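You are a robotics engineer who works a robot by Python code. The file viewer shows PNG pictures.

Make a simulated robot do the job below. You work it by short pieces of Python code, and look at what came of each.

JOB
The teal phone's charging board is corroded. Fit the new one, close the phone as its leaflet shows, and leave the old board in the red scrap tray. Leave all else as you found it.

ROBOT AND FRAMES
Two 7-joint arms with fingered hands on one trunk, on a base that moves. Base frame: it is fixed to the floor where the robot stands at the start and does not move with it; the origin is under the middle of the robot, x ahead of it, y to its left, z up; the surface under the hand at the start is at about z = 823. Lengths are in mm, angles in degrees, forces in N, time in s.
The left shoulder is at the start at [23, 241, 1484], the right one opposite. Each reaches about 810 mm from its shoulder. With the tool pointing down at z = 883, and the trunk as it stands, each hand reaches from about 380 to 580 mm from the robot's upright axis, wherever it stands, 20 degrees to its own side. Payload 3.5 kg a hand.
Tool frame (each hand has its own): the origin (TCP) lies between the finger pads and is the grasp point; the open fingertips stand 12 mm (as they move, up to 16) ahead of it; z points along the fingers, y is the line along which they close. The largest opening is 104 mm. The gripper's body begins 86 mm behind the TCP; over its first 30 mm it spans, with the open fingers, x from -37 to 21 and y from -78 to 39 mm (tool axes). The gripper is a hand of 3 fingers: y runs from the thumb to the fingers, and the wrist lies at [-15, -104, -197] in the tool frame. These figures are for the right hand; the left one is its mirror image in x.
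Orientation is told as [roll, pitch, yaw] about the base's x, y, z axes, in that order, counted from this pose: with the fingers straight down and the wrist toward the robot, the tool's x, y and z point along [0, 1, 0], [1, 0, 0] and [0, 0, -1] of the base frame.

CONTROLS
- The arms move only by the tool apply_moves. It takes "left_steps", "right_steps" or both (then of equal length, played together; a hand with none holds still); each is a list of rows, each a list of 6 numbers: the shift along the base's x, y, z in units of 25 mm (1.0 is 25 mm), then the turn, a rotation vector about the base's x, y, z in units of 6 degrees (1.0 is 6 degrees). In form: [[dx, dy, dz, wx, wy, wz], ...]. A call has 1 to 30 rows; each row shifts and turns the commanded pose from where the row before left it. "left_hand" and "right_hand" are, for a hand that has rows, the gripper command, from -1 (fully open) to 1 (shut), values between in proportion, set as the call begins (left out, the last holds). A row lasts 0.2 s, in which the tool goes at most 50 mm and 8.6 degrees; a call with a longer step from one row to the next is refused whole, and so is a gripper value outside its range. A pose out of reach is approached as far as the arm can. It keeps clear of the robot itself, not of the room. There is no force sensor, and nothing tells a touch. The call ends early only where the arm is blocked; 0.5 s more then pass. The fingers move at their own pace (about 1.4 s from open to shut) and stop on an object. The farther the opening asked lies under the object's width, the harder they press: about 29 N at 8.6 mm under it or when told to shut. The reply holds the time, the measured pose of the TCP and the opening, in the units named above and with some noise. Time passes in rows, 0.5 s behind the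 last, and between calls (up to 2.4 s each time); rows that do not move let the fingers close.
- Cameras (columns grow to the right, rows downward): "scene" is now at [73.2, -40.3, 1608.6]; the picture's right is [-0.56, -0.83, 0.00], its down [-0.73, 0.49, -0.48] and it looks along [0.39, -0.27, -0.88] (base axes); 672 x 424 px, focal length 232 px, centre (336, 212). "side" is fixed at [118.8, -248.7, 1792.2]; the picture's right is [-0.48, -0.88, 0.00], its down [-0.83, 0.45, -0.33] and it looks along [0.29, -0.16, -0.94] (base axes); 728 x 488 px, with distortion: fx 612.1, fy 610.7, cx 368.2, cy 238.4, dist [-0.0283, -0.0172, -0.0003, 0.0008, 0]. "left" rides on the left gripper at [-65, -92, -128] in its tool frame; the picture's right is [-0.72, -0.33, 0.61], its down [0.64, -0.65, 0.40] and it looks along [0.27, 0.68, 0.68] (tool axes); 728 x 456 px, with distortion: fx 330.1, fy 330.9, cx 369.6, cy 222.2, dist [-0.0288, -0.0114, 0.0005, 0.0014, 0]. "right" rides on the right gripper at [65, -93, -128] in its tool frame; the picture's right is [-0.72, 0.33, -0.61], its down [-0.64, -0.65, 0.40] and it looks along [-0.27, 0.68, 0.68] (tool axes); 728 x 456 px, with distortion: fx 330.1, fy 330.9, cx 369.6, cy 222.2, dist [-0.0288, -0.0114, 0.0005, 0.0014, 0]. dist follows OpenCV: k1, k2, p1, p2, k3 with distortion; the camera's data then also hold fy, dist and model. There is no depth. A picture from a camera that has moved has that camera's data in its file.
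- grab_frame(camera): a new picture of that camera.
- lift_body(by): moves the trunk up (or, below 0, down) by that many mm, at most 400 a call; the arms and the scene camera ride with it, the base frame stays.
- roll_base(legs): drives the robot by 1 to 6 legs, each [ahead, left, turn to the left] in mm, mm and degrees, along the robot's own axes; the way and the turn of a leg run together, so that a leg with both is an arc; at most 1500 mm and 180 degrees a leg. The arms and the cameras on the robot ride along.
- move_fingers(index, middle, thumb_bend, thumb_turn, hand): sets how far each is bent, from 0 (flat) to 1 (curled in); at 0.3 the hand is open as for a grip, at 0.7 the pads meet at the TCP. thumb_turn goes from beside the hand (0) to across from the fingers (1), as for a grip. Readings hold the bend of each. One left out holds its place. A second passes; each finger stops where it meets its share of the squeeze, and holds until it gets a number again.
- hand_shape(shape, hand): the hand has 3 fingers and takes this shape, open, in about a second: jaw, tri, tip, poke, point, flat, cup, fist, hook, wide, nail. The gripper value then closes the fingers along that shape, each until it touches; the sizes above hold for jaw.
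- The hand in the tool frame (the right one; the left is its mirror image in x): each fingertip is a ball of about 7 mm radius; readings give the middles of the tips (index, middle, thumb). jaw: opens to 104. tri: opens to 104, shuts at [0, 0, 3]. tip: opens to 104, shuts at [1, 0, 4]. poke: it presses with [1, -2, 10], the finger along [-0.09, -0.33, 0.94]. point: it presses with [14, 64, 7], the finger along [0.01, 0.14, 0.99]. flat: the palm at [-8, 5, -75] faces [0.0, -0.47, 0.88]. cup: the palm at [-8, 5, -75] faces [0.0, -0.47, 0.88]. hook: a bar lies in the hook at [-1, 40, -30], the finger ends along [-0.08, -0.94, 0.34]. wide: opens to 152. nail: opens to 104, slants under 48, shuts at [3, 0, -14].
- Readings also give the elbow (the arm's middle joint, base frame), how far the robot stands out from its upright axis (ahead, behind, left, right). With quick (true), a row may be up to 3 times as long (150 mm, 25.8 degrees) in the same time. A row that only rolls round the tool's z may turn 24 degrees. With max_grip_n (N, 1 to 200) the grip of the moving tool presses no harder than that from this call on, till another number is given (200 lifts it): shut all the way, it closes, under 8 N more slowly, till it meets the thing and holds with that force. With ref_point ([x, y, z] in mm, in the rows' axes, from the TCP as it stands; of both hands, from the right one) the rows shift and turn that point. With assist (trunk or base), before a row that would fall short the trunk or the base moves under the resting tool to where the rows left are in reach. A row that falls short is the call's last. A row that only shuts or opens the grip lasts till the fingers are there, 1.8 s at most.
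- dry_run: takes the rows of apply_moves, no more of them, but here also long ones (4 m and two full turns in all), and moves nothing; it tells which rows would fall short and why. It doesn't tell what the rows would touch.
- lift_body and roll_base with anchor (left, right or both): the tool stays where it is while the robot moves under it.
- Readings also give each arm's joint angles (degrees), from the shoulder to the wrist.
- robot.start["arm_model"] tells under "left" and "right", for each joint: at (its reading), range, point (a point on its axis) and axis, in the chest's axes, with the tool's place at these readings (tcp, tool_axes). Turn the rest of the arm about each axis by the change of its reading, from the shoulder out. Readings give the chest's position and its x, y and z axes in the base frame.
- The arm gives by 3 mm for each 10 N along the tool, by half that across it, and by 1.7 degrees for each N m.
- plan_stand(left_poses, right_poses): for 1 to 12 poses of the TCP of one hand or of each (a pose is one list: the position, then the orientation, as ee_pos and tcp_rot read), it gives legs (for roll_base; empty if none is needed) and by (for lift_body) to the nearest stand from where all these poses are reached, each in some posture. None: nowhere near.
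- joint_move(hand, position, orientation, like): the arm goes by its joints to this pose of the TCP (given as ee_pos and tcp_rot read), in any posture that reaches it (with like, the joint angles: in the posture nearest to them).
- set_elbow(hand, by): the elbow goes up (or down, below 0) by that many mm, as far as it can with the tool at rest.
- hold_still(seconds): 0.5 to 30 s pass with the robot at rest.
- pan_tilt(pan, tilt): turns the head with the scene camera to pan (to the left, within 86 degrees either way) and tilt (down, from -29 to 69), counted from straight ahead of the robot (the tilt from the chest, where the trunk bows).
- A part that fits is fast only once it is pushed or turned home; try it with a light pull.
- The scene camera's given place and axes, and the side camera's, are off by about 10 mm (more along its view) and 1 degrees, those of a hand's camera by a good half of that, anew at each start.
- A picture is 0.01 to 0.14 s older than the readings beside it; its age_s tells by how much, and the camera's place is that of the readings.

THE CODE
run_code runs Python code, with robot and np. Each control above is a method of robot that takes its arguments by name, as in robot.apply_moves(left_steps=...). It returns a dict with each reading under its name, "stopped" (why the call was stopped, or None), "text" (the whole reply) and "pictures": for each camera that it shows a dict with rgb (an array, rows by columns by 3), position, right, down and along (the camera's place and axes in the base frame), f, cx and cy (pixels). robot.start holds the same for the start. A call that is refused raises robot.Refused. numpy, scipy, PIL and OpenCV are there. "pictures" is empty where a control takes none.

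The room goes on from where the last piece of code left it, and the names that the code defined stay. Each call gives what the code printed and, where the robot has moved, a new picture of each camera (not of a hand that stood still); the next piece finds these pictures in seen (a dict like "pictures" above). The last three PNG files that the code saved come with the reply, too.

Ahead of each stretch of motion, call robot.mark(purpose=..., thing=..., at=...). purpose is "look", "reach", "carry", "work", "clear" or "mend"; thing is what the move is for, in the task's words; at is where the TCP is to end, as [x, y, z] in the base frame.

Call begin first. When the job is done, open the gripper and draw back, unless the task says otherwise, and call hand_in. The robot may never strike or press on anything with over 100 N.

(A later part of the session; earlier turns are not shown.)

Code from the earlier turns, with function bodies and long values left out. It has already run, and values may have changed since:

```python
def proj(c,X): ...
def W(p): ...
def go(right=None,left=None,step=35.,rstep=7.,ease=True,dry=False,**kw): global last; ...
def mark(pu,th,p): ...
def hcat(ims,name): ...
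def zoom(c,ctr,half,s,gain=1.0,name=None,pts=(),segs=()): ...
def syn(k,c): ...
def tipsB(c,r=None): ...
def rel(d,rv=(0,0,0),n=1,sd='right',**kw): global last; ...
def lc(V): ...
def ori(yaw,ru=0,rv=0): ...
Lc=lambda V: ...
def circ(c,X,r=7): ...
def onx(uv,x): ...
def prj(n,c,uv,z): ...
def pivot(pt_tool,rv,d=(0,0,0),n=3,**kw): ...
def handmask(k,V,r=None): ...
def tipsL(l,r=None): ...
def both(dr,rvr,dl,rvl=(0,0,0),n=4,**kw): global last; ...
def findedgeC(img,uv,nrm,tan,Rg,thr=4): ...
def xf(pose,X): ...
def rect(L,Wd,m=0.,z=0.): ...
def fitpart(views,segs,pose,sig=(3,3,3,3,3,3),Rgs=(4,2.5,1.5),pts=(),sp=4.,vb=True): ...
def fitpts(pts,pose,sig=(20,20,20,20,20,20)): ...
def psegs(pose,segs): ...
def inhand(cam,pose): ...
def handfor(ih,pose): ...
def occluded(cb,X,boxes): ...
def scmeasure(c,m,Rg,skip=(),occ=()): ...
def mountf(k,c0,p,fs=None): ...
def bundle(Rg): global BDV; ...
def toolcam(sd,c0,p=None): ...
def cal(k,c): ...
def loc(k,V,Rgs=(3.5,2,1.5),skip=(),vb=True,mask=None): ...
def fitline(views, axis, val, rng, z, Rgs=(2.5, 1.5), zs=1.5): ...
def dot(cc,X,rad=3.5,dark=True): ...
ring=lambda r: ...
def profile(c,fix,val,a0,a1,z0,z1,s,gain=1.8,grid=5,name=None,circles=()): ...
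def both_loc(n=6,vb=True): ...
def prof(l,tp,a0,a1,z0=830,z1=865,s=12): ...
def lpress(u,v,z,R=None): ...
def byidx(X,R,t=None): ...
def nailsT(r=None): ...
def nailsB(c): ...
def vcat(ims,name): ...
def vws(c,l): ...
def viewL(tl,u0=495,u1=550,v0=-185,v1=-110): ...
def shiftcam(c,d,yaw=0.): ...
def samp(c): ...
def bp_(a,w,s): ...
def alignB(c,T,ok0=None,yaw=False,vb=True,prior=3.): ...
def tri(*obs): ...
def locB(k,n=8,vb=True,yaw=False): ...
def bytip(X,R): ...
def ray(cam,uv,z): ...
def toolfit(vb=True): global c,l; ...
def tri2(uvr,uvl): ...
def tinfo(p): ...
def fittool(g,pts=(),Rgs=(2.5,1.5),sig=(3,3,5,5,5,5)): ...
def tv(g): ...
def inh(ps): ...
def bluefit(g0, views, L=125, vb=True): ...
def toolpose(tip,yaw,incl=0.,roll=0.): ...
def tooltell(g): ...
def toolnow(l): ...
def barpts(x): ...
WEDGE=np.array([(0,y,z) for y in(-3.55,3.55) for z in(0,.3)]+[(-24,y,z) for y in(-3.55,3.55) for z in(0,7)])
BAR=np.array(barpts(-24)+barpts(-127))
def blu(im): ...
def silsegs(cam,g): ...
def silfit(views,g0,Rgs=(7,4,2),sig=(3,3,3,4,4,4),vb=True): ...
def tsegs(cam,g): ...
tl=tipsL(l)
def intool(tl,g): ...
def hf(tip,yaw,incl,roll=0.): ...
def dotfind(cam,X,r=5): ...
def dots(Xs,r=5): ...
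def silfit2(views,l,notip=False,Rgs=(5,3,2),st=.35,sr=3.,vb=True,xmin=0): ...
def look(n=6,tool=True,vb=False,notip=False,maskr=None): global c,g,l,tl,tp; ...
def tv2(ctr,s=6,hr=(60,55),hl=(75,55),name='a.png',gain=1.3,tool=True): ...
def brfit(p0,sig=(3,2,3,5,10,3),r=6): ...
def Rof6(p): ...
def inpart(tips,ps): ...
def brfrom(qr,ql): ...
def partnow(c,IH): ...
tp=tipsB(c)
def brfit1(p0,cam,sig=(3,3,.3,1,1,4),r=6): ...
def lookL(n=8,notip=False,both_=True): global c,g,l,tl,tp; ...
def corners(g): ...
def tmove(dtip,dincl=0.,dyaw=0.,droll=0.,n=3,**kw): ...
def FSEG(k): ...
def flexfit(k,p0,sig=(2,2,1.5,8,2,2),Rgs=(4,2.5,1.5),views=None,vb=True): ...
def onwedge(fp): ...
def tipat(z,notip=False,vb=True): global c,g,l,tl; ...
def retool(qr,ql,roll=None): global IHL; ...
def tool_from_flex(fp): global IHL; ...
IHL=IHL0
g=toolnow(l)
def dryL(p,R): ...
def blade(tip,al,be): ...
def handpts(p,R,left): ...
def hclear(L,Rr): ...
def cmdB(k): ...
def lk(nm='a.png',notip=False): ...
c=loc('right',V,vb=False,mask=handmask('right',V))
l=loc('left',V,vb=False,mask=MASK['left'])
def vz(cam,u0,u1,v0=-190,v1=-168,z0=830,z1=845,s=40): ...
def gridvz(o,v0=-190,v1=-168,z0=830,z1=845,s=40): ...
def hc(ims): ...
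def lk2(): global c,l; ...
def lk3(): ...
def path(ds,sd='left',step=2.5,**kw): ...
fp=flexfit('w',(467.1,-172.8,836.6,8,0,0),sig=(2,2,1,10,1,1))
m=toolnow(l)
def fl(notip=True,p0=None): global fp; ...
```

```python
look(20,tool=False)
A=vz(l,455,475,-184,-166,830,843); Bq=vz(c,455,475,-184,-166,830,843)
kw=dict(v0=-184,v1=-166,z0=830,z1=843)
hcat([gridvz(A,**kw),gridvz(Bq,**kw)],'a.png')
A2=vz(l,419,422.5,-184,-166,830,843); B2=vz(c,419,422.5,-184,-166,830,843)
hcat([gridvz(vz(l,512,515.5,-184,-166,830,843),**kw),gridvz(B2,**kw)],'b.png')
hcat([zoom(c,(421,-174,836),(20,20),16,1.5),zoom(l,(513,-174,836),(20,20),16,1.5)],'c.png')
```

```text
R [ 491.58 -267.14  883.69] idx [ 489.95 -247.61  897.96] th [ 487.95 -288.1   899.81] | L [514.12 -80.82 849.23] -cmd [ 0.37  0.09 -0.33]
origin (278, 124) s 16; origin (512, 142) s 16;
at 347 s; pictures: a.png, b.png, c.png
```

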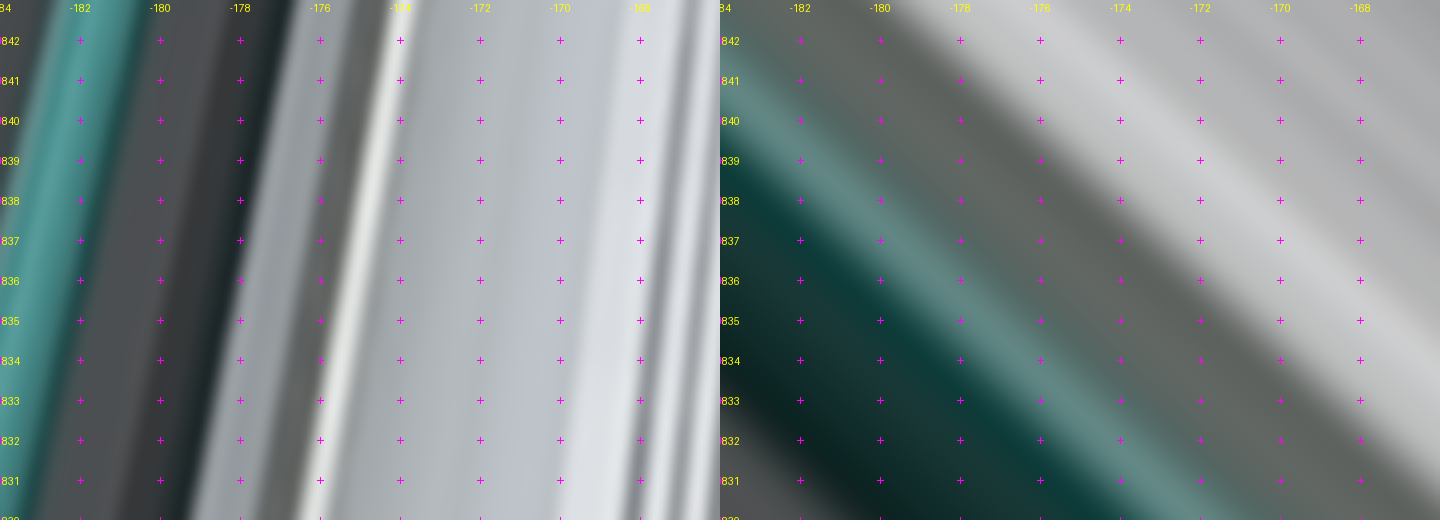

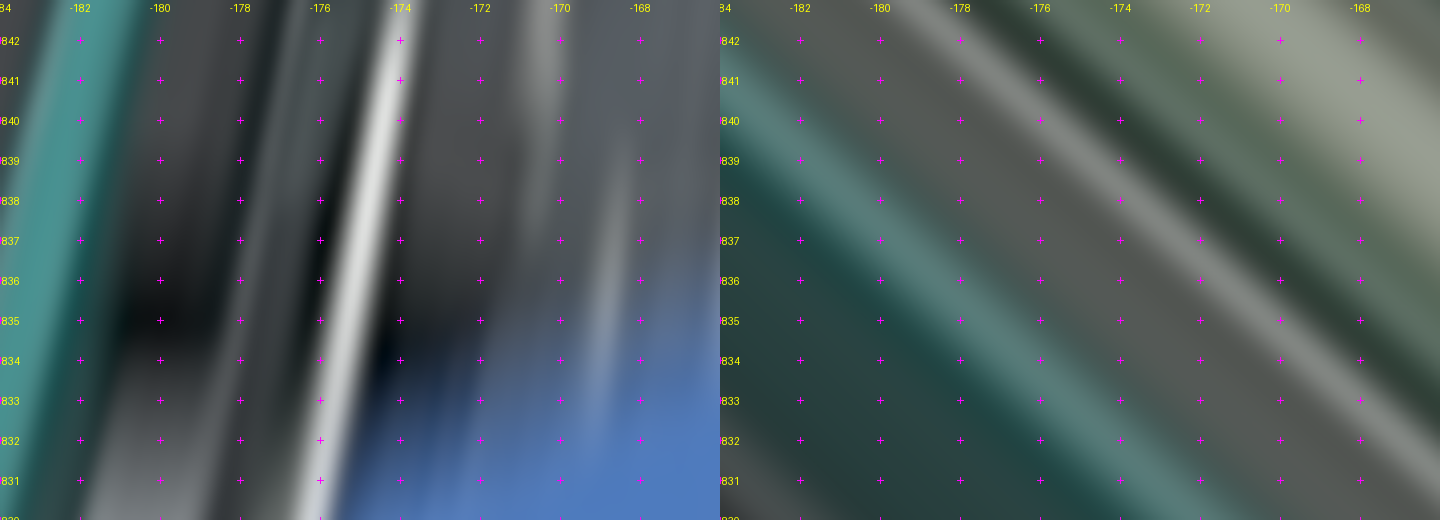

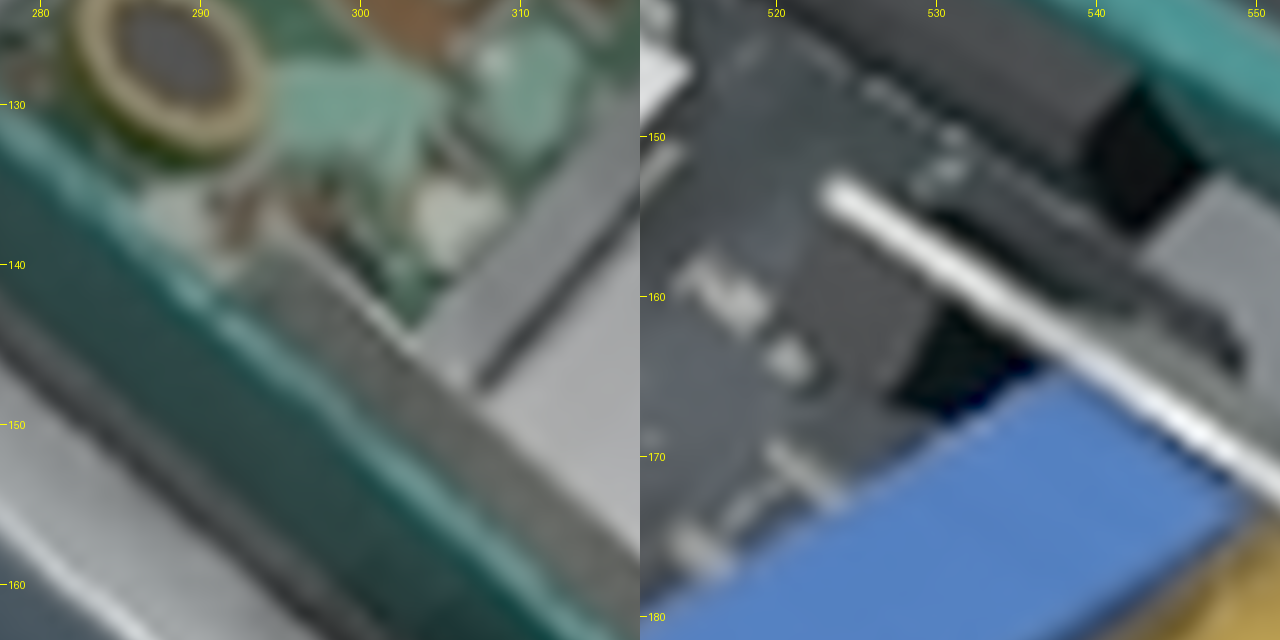

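```python
syn('left',l)
mark('mend','white flex cable',(496,-173,848))
r=robot.hand_shape(shape='poke',hand='right'); last=r; print(r['right_fingertips'],r['right_width'])
Lw=[hf((504,-170.5,836.6),87,6.3,-4.6),hf((485,-170.5,837),89,6.3,-4.6),hf((467.5,-171.5,836.4),90,6.5,-4.6)]
tipR=np.array(r['right_fingertips'][0]); R_=ori(90); tgt=np.array([497,-175,853.])-R_@tipR
print(tgt,hclear(Lw[-1],(tgt,R_)))
go(left=Lw,right=[(tgt+[-2,-25,22],R_),(tgt,R_)],step=22)
look(10)
hcat([zoom(l,(485,-174,840),(70,60),5,1.3,segs=tsegs(l,g)),zoom(c,(485,-174,840),(70,60),5,1.3,pts=[tp[0]])],'a.png')
```

```text
[[1.6, 3.8, 4.0], [-8.7, -3.4, -45.3], [12.0, 1.0, -35.9]] 0.1
[ 498.6 -178.8  857. ] (np.float64(9.0), (np.int64(1), np.int64(1)), array([505., -85., 895.]), array([ 499., -144.,  897.]))
right t 349.9 bench [ 497.28 -176.92  855.2 ] [-0.1   0.1  89.72] w 0.1 tips [[1.8, -0.6, 2.6], [-9.2, -4.1, -46.3], [5.8, -2.3, -40.6]] bend [0.71, 0.93, 1.0, 1.0] stop None []
left t 349.9 bench [471.21 -77.58 855.  ] [ 8.2  -2.8  -1.18] w 1.3 tips [[-10.1, 2.1, 3.5], [10.8, 7.3, 4.0], [0.4, -12.7, 3.1]] bend [0.71, 0.7, 0.66, 1.0] stop None []
R [ 498.47 -176.83  856.23] idx [ 496.67 -177.43  853.63] th [ 492.58 -178.99  896.83] | L [470.75 -77.63 854.48] -cmd [-1.01  1.12  0.64]
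sil n [90, 59] med 0.46 x [  1.16  -0.06  -1.13  -0.64  -3.54 -10.31] tool tip [ 449.61 -170.69  843.31] yaw 79.9 incl 1.9 roll -5.9
origin (450, 81) s 5; origin (260, 202) s 5;
at 350 s; pictures: scene, right, left, side, a.png
```

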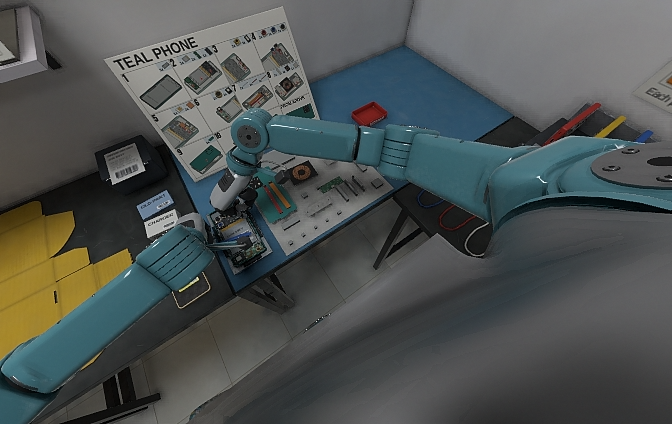

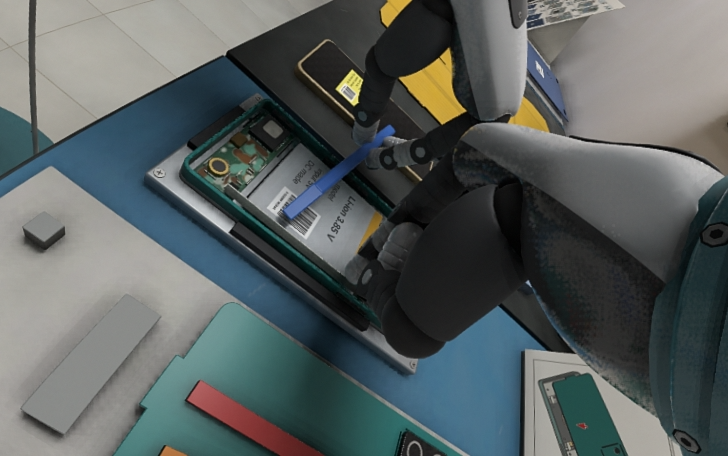

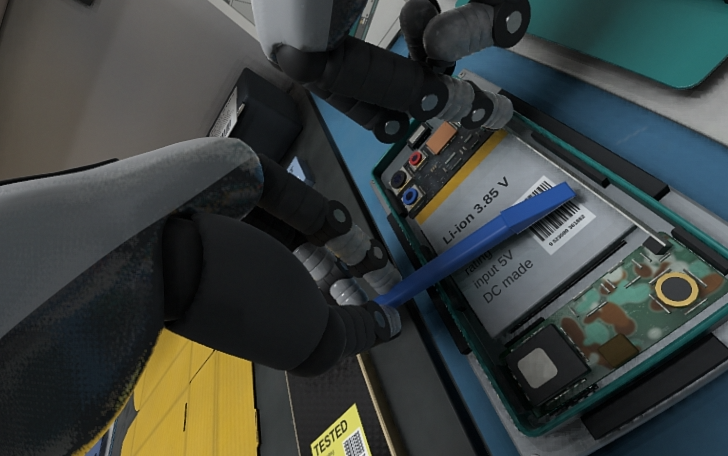

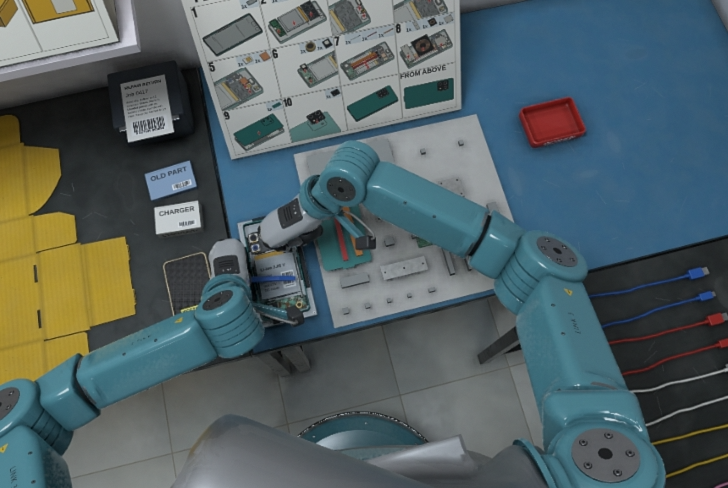

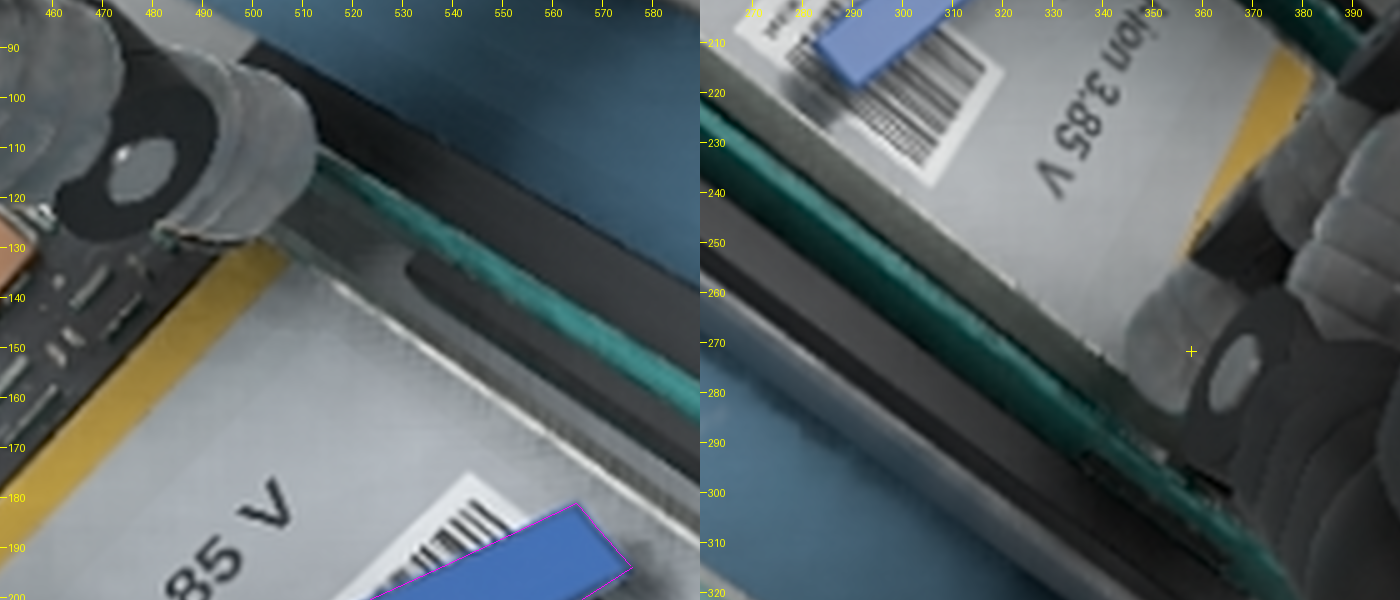

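```python
print(r['left_fingertips'],r['left_width'],r['left_bend'],r['time_s'])
print(last['text'])
look(10,tool=False); g=silfit2([c,l],l,st=2.,sr=15.,Rgs=(8,5,3,2)) 
intool(tl,g); print(inhand(l,g))
hcat([zoom(c,(345,165),(75,65),5,1.5,segs=tsegs(c,g)),zoom(l,(380,270),(75,65),5,1.5,segs=tsegs(l,g))],'a.png')
```

```text
[[-6.7, 4.8, 3.0], [12.4, 5.8, 4.2], [-0.3, -13.2, 2.5]] 1.8 [0.7, 0.7, 0.66, 1.0] 348.1
time_s: 349.9
left_ee_pos: [435.7, -195.5, 855.0]
left_tcp_rot: [8.2, -2.8, -16.0]
left_width: 1.3
left_shape: jaw
left_bend: [0.71, 0.7, 0.66, 1.0]
left_fingertips: [[-10.1, 2.1, 3.5], [10.8, 7.3, 4.0], [0.4, -12.7, 3.1]]
left_joint angles: [53.8, 26.3, -78.5, 114.4, 10.8, -95.4, 73.1]
left_elbow: [330.8, 102.7, 1030.6]
right_ee_pos: [435.5, -298.2, 855.2]
right_tcp_rot: [-0.1, 0.1, 74.9]
right_width: 0.1
right_shape: poke
right_bend: [0.71, 0.93, 1.0, 1.0]
right_fingertips: [[1.8, -0.6, 2.6], [-9.2, -4.1, -46.3], [5.8, -2.3, -40.6]]
right_joint angles: [56.2, 19.4, -60.2, 82.1, 74.6, -67.7, -42.5]
right_elbow: [187.1, -548.2, 1040.1]
left joints allow a turn about the tool's z of: [210.0, -30.0]
right joints allow a turn about the tool's z of: [70.0, -70.0]
trunk travel left (down, up): [-316.0, 438.0]
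robot x, y, heading: [-23.2, -167.6, -14.5]
stands out: [539.0, 240.0, 410.0, 393.0]
chest position: [20.3, -178.7, 1222.2]
chest axes: [[0.9623, -0.2463, -0.1151], [0.248, 0.9688, 0.0], [0.1115, -0.0285, 0.9934]]
head pan, tilt: [-34.0, 61.6]
R [ 498.47 -176.83  856.23] idx [ 496.67 -177.43  853.63] th [ 492.58 -178.99  896.83] | L [470.75 -77.63 854.48] -cmd [-1.01  1.12  0.64]
sil n [92, 61] med 0.46 x [  1.26   0.19  -1.42  -0.93  -3.68 -10.48] tool tip [ 449.59 -170.73  843.3 ] yaw 79.7 incl 1.8 roll -6.2
[[-86.53, 7.62, 4.57], [-107.91, 9.1, 6.85], [-94.42, -8.71, 3.72]]
(array([-94.01, -19.81,  -3.3 ]), array([[-0.98, -0.17,  0.09],
       [-0.16,  0.98,  0.15],
       [-0.12,  0.13, -0.98]]))
origin (270, 100) s 5; origin (305, 205) s 5;
at 350 s; pictures: a.png
```

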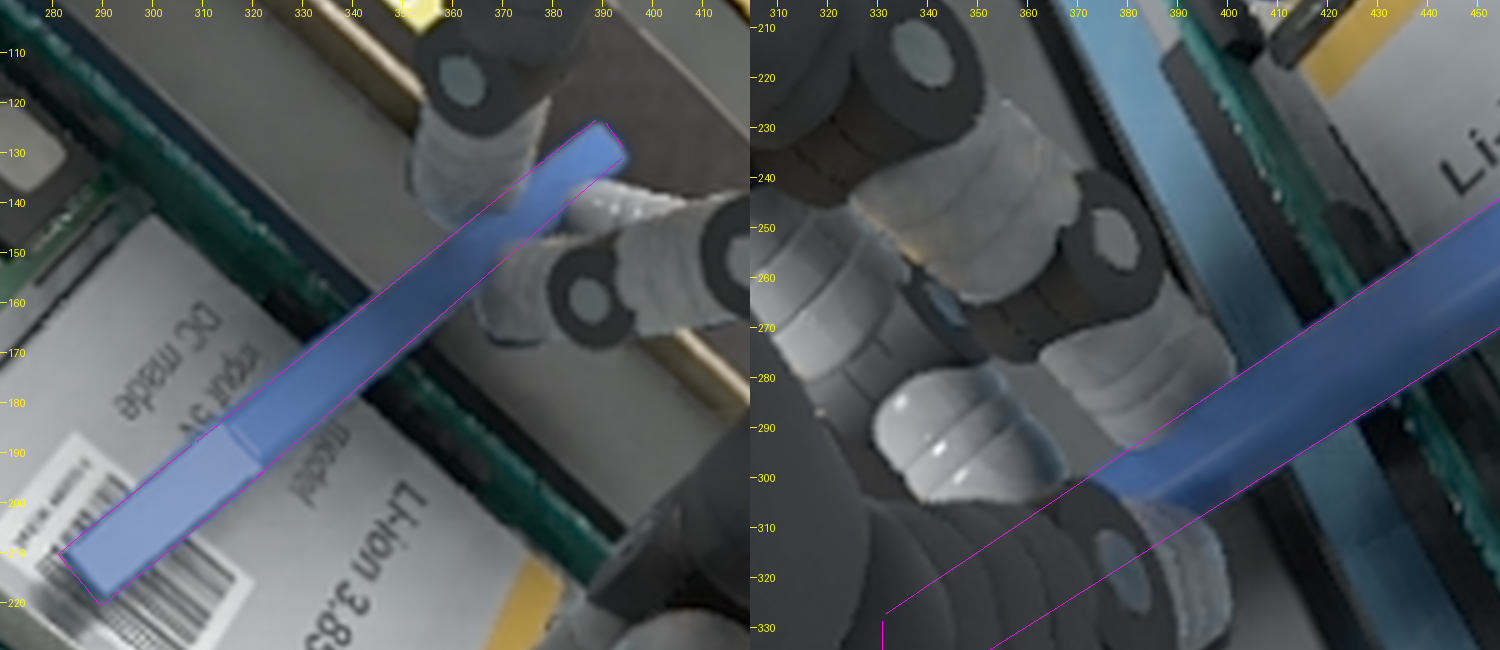

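```python
IHL_old=IHL; IHL=inhand(l,g)
look(16)
hcat([zoom(c,g[:3],(14,14),24,1.3),zoom(l,g[:3],(14,14),24,1.3)],'a.png')
print(proj(c,W(corners(g))),proj(l,W(corners(g))),corners(g))
```

```text
R [ 498.47 -176.84  856.23] idx [ 496.68 -177.44  853.63] th [ 492.59 -178.99  896.83] | L [470.75 -77.63 854.48] -cmd [-1.01  1.12  0.64]
sil n [90, 62] med 0.48 x [ 0.01  0.02 -0.05 -0.65  0.02  0.03] tool tip [ 449.61 -170.74  843.22] yaw 79.8 incl 1.8 roll -6.8
origin (271, 202) s 24; origin (557, 174) s 24; [[289.67 220.95]
 [281.15 210.42]] [[565.51 181.78]
 [576.06 194.02]] [[ 453.08 -171.36  842.8 ]
 [ 446.14 -170.13  843.65]]
at 350 s; pictures: a.png
```

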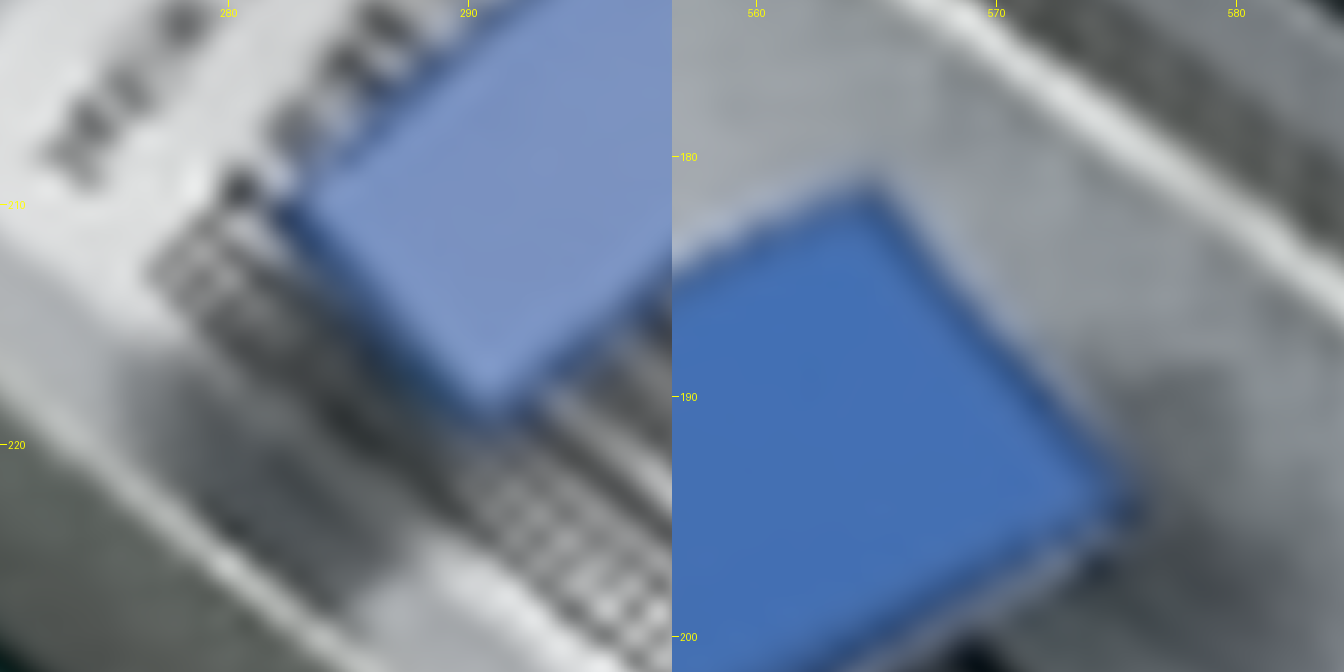

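```python
A=[tri2((290.8,219.7),(565,180.8)),tri2((282.2,210),(576,194.6))]; print(A)
g=retool([(290.8,219.7),(282.2,210)],[(565,180.8),(576,194.6)],roll=-6.5)
hcat([zoom(c,(345,165),(75,65),5,1.5,segs=tsegs(c,g)),zoom(l,(480,240),(110,65),5,1.5,segs=tsegs(l,g))],'a.png')
intool(tl,g)
```

```text
[(array([ 452.89, -171.32,  844.06]), [0.16, 0.16]), (array([ 446.18, -169.83,  843.82]), [0.29, 0.29])]
[(array([ 452.89, -171.32,  844.06]), [0.16, 0.16]), (array([ 446.18, -169.83,  843.82]), [0.29, 0.29])]
tool tip [ 449.59 -170.73  843.3 ] yaw 79.7 incl 1.8 roll -6.2
tool tip [ 449.54 -170.57  843.59] yaw 79.7 incl 1.6 roll -6.5
origin (270, 100) s 5; origin (370, 175) s 5; [[-86.37, 7.6, 4.59], [-107.74, 9.05, 6.93], [-94.24, -8.73, 3.67]]
at 350 s; pictures: a.png
```

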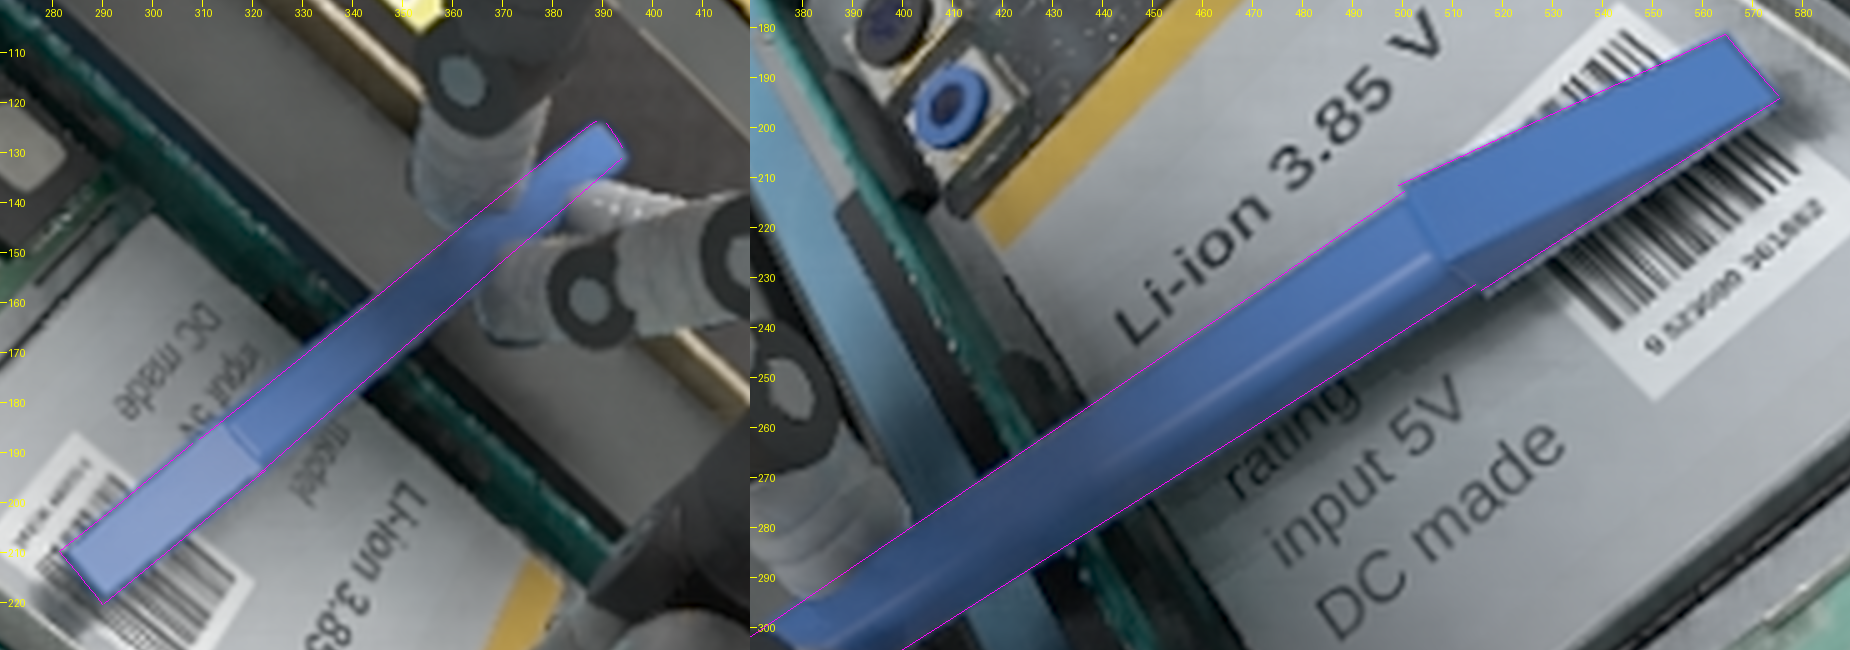

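```python
syn('left',l); pr,Rr=cmdB('right')
Lt=hf((467.5,-171.8,836.8),90,6.5,-5.5)
mark('mend','white flex cable',(499,-175,851))
go(left=[Lt],right=[(pr+[0,2.4,-4.6],Rr)],step=6,rstep=3)
def lk4(ctr=(482,-174,838)):
    look(12); print('  model',toolnow(l)[:3],'corners',corners(g).round(2).tolist())
    hcat([zoom(l,ctr,(62,50),6,1.3,segs=tsegs(l,g)),zoom(c,ctr,(58,50),6,1.3,pts=[tp[0]])],'a.png')
lk4()
```

```text
right t 351.4 bench [ 497.83 -174.7   849.6 ] [-0.1   0.1  89.72] w 0.1 tips [[1.8, -0.6, 2.6], [-9.2, -4.1, -46.3], [5.8, -2.3, -40.6]] bend [0.71, 0.93, 1.0, 1.0] stop None []
left t 351.4 bench [472.22 -79.07 856.3 ] [13.   -4.7   8.72] w 1.8 tips [[-7.7, 4.6, 4.0], [11.1, 6.3, 3.8], [-1.3, -13.5, 3.2]] bend [0.71, 0.7, 0.66, 1.0] stop None []
R [ 498.28 -175.45  851.15] idx [ 496.48 -176.05  848.55] th [ 492.45 -177.64  891.75] | L [472.25 -79.31 857.14] -cmd [ 0.64 -1.46  1.27]
sil n [75, 61] med 0.35 x [ 0.25  1.43 -0.6   1.29  0.44  7.4 ] tool tip [ 481.71 -172.34  835.34] yaw 97.4 incl 7.7 roll -3.2
  model [ 468.14 -173.19  837.76] corners [[485.22, -171.85, 835.14], [478.2, -172.82, 835.54]]
origin (489, 112) s 6; origin (270, 209) s 6;
at 351 s; pictures: scene, right, left, side, a.png
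```

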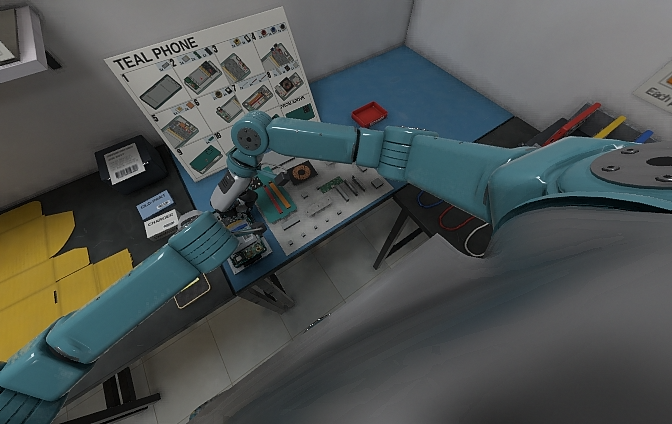

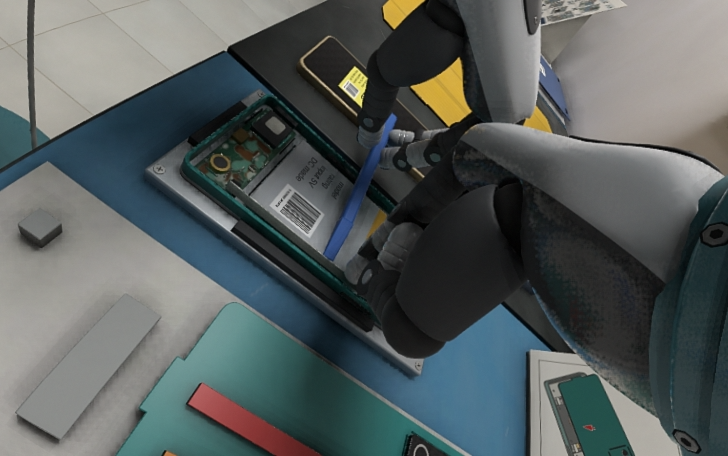

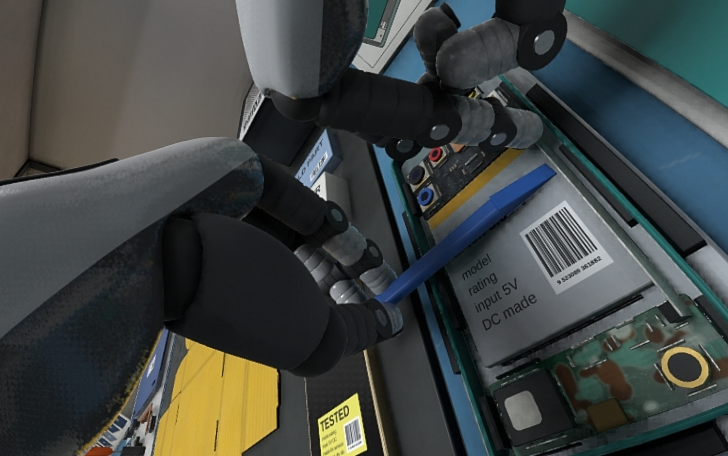

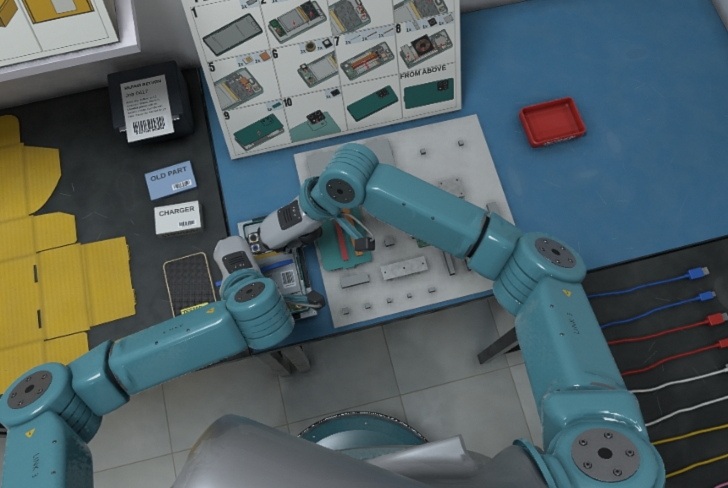

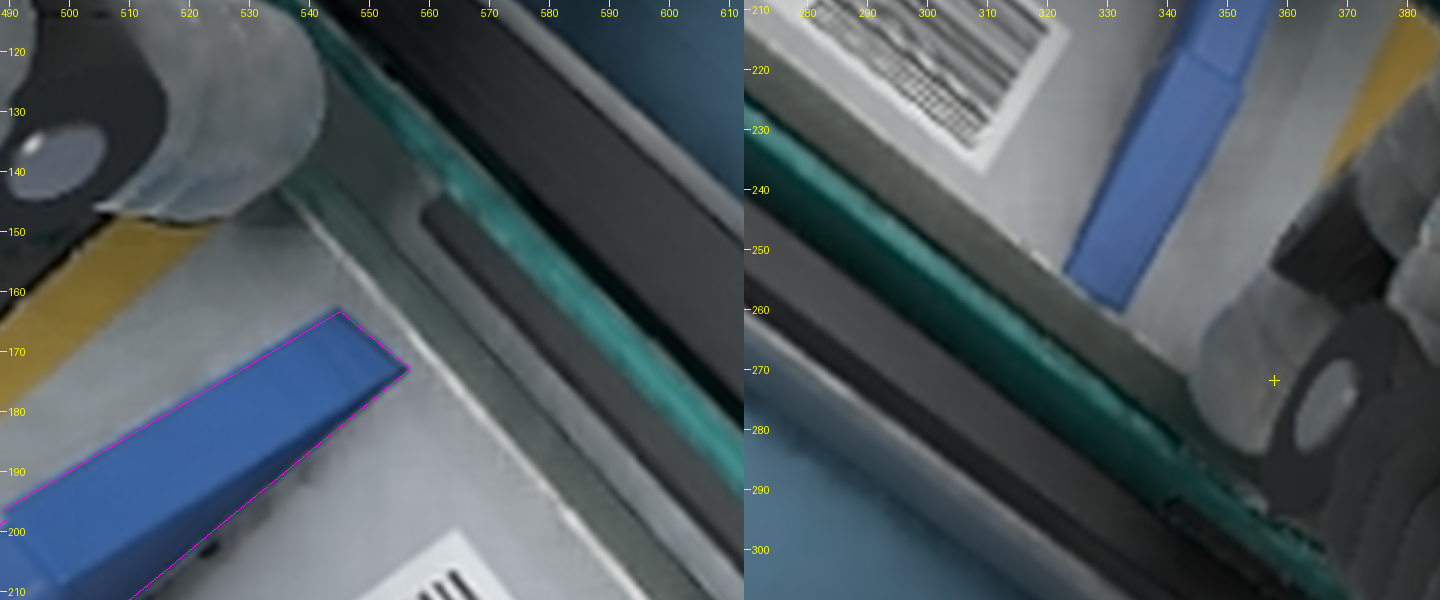

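```python
IHL=inhand(l,g); print(IHL[0],IHL_old[0]); syn('left',l); pr,Rr=cmdB('right')
go(left=[hf((475,-171.8,836.3),93,7,-4.6),hf((467.3,-172.3,835.8),90,6.5,-4.6)],right=[(pr+[0,1.0,-1.0],Rr),(pr+[0,1.0,-2.2],Rr)],step=5,rstep=3)
lk4()
```

```text
[-95.79  -6.55  -0.41] [-94.33  -3.48   3.69]
right t 352.5 bench [ 499.84 -172.52  848.1 ] [-0.1   0.1  89.72] w 0.1 tips [[1.8, -0.6, 2.6], [-9.2, -4.1, -46.3], [5.8, -2.3, -40.6]] bend [0.71, 0.93, 1.0, 1.0] stop None []
left t 352.5 bench [470.95 -78.17 853.6 ] [11.9  -2.9   2.02] w 1.8 tips [[-7.7, 4.6, 4.0], [11.1, 6.3, 3.8], [-1.6, -12.7, 2.9]] bend [0.71, 0.7, 0.66, 1.0] stop None []
R [ 498.73 -174.1   849.25] idx [ 496.94 -174.69  846.64] th [ 492.83 -176.34  889.83] | L [469.72 -77.67 853.67] -cmd [-0.38  0.71 -1.92]
sil n [90, 63] med 0.43 x [-0.02 -0.01 -0.16 -0.03 -0.88  0.23] tool tip [ 467.67 -171.8   835.4 ] yaw 90.5 incl 5.5 roll -4.9
  model [ 467.19 -171.65  834.14] corners [[471.2, -171.74, 835.09], [464.13, -171.87, 835.7]]
origin (466, 91) s 6; origin (271, 210) s 6;
at 353 s; pictures: scene, left, side, a.png
```

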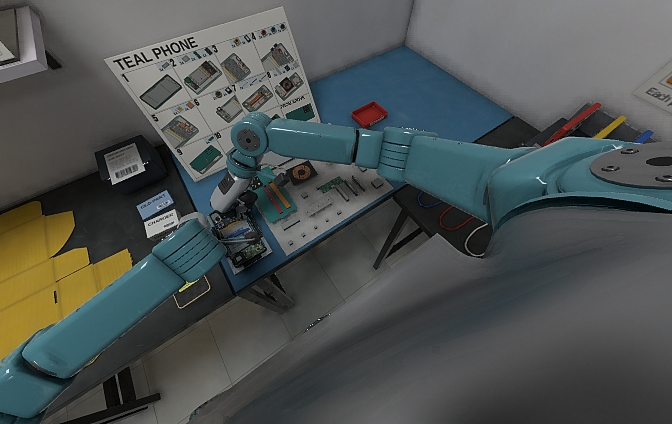

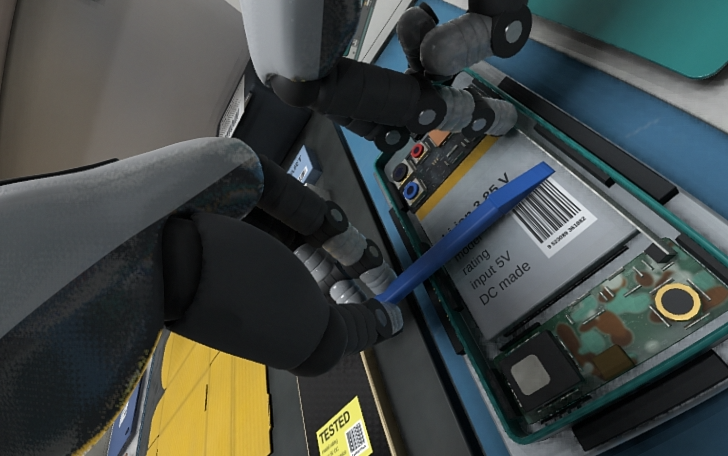

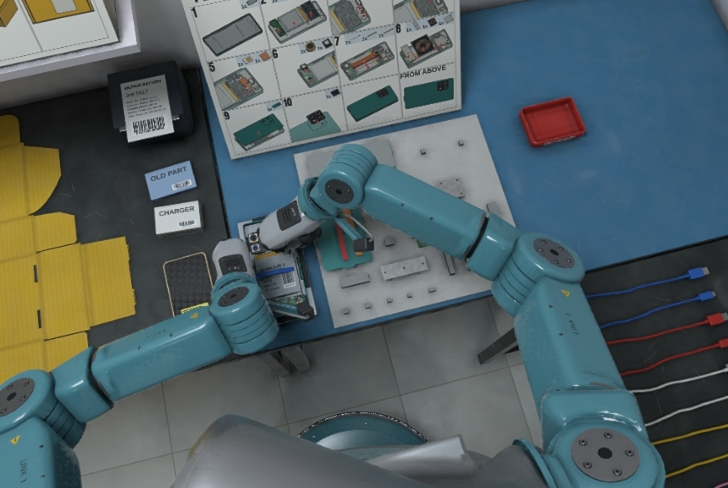

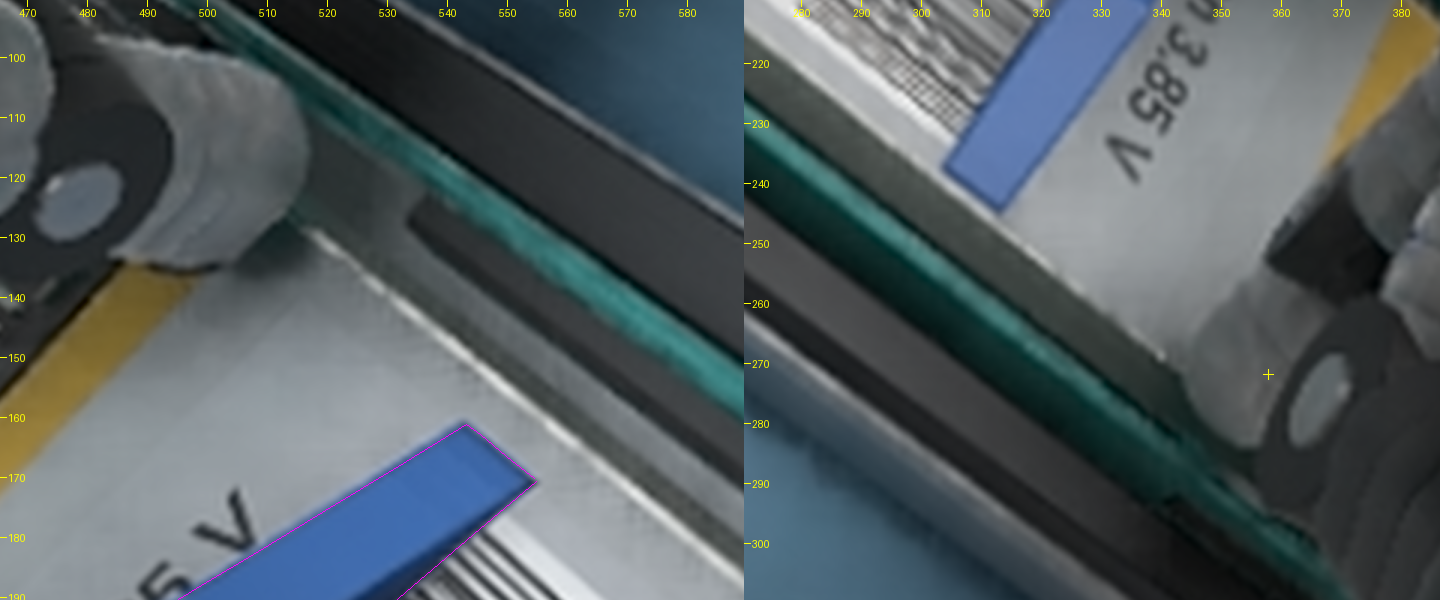

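```python
path([(0,-.3,-1.7),(0,2.7,0)],sd='right',step=1.3)
def xs(u0=436,u1=456):
    kw=dict(v0=-184,v1=-166,z0=830,z1=843); hcat([gridvz(vz(l,u0,u1,-184,-166,830,843),**kw),gridvz(vz(c,u0,u1,-184,-166,830,843),**kw)],'b.png')
lk4(); xs()
```

```text
right t 353.6 bench [ 497.06 -171.8   846.7 ] [-0.1   0.1  89.72] w 0.1 tips [[1.8, -0.6, 2.6], [-9.2, -4.1, -46.3], [5.8, -2.3, -40.6]] bend [0.71, 0.93, 1.0, 1.0] stop None []
R [ 498.02 -171.21  847.84] idx [ 496.22 -171.81  845.24] th [ 492.16 -173.4   888.44] | L [469.55 -77.83 853.8 ] -cmd [-0.56  0.56 -1.79]
sil n [87, 62] med 0.36 x [ 0.01 -0.6   0.42 -0.16 -0.65  0.4 ] tool tip [ 467.24 -172.02  835.78] yaw 90.7 incl 5.7 roll -5.0
  model [ 467.05 -171.81  834.31] corners [[470.78, -171.94, 835.47], [463.71, -172.09, 836.09]]
origin (466, 91) s 6; origin (271, 213) s 6;
at 354 s; pictures: scene, side, a.png, b.png
```

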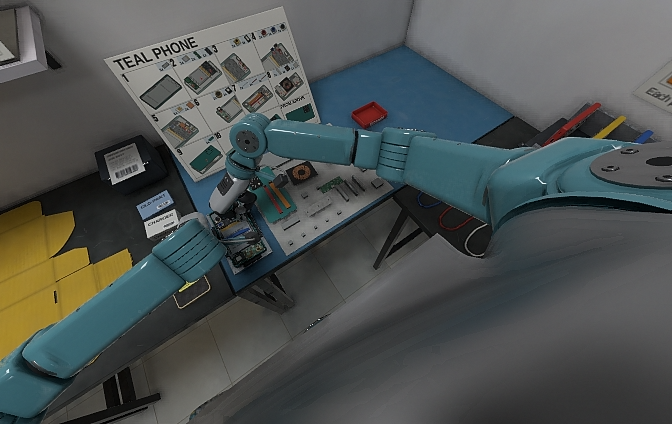

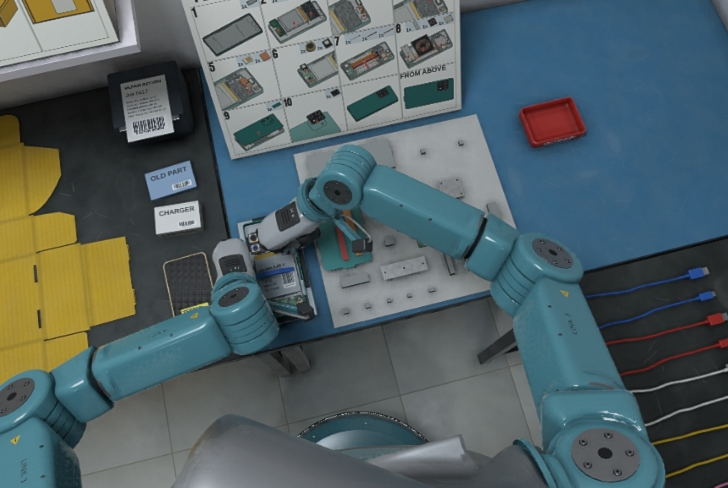

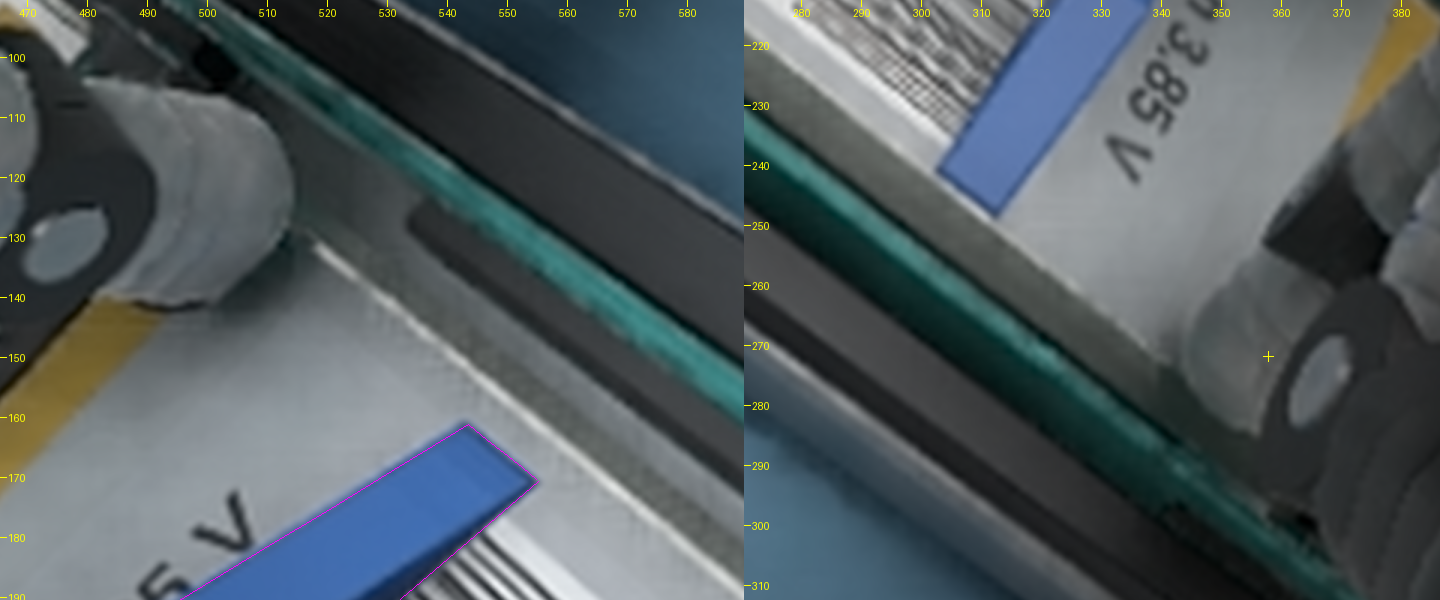

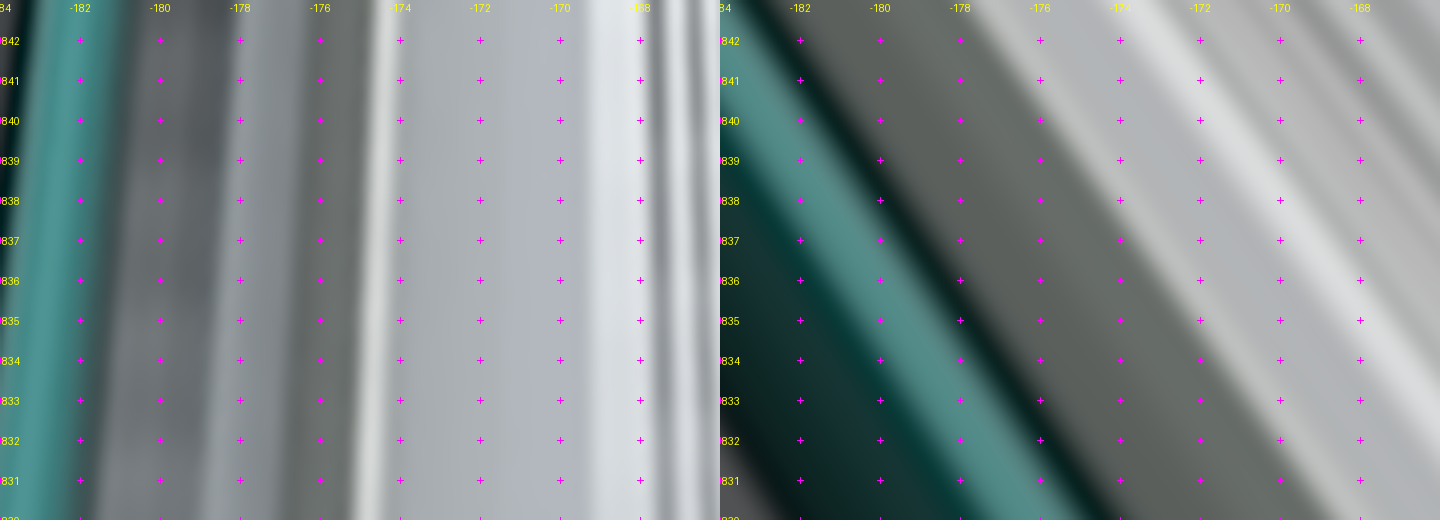

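```python
path([(0,-.3,1.2),(0,-2.9,.1),(0,0,-1.9)],sd='right',step=1.7)
look(8,tool=False)
path([(0,-2.8,.6),(0,-1.6,0)],step=1.4)
lk4(); xs()
```

```text
right t 354.8 bench [ 498.52 -174.21  845.3 ] [-0.1   0.1  89.72] w 0.1 tips [[1.8, -0.6, 2.6], [-9.2, -4.1, -46.3], [5.8, -2.3, -40.6]] bend [0.71, 0.93, 1.0, 1.0] stop None []
R [ 498.09 -174.61  847.59] idx [ 496.29 -175.21  844.98] th [ 492.21 -176.82  888.18] | L [469.52 -77.77 853.84] -cmd [-0.58  0.62 -1.75]
left t 356.0 bench [471.21 -81.1  855.5 ] [11.9  -2.9   2.02] w 2.1 tips [[-7.7, 4.6, 4.0], [11.6, 5.1, 3.3], [-1.6, -12.7, 2.9]] bend [0.71, 0.7, 0.66, 1.0] stop None []
R [ 498.12 -174.66  847.62] idx [ 496.32 -175.26  845.02] th [ 492.23 -176.85  888.22] | L [470.09 -81.8  855.2 ] -cmd [-0.01  0.99 -0.99]
sil n [84, 65] med 0.41 x [ 0.64 -0.11 -0.05  0.25  0.24  0.38] tool tip [ 468.17 -176.32  835.04] yaw 90.6 incl 6.7 roll -4.7
  model [ 467.68 -175.76  835.6 ] corners [[471.71, -176.24, 834.74], [464.63, -176.39, 835.33]]
origin (461, 100) s 6; origin (273, 208) s 6;
at 356 s; pictures: scene, right, left, side, a.png, b.png
```

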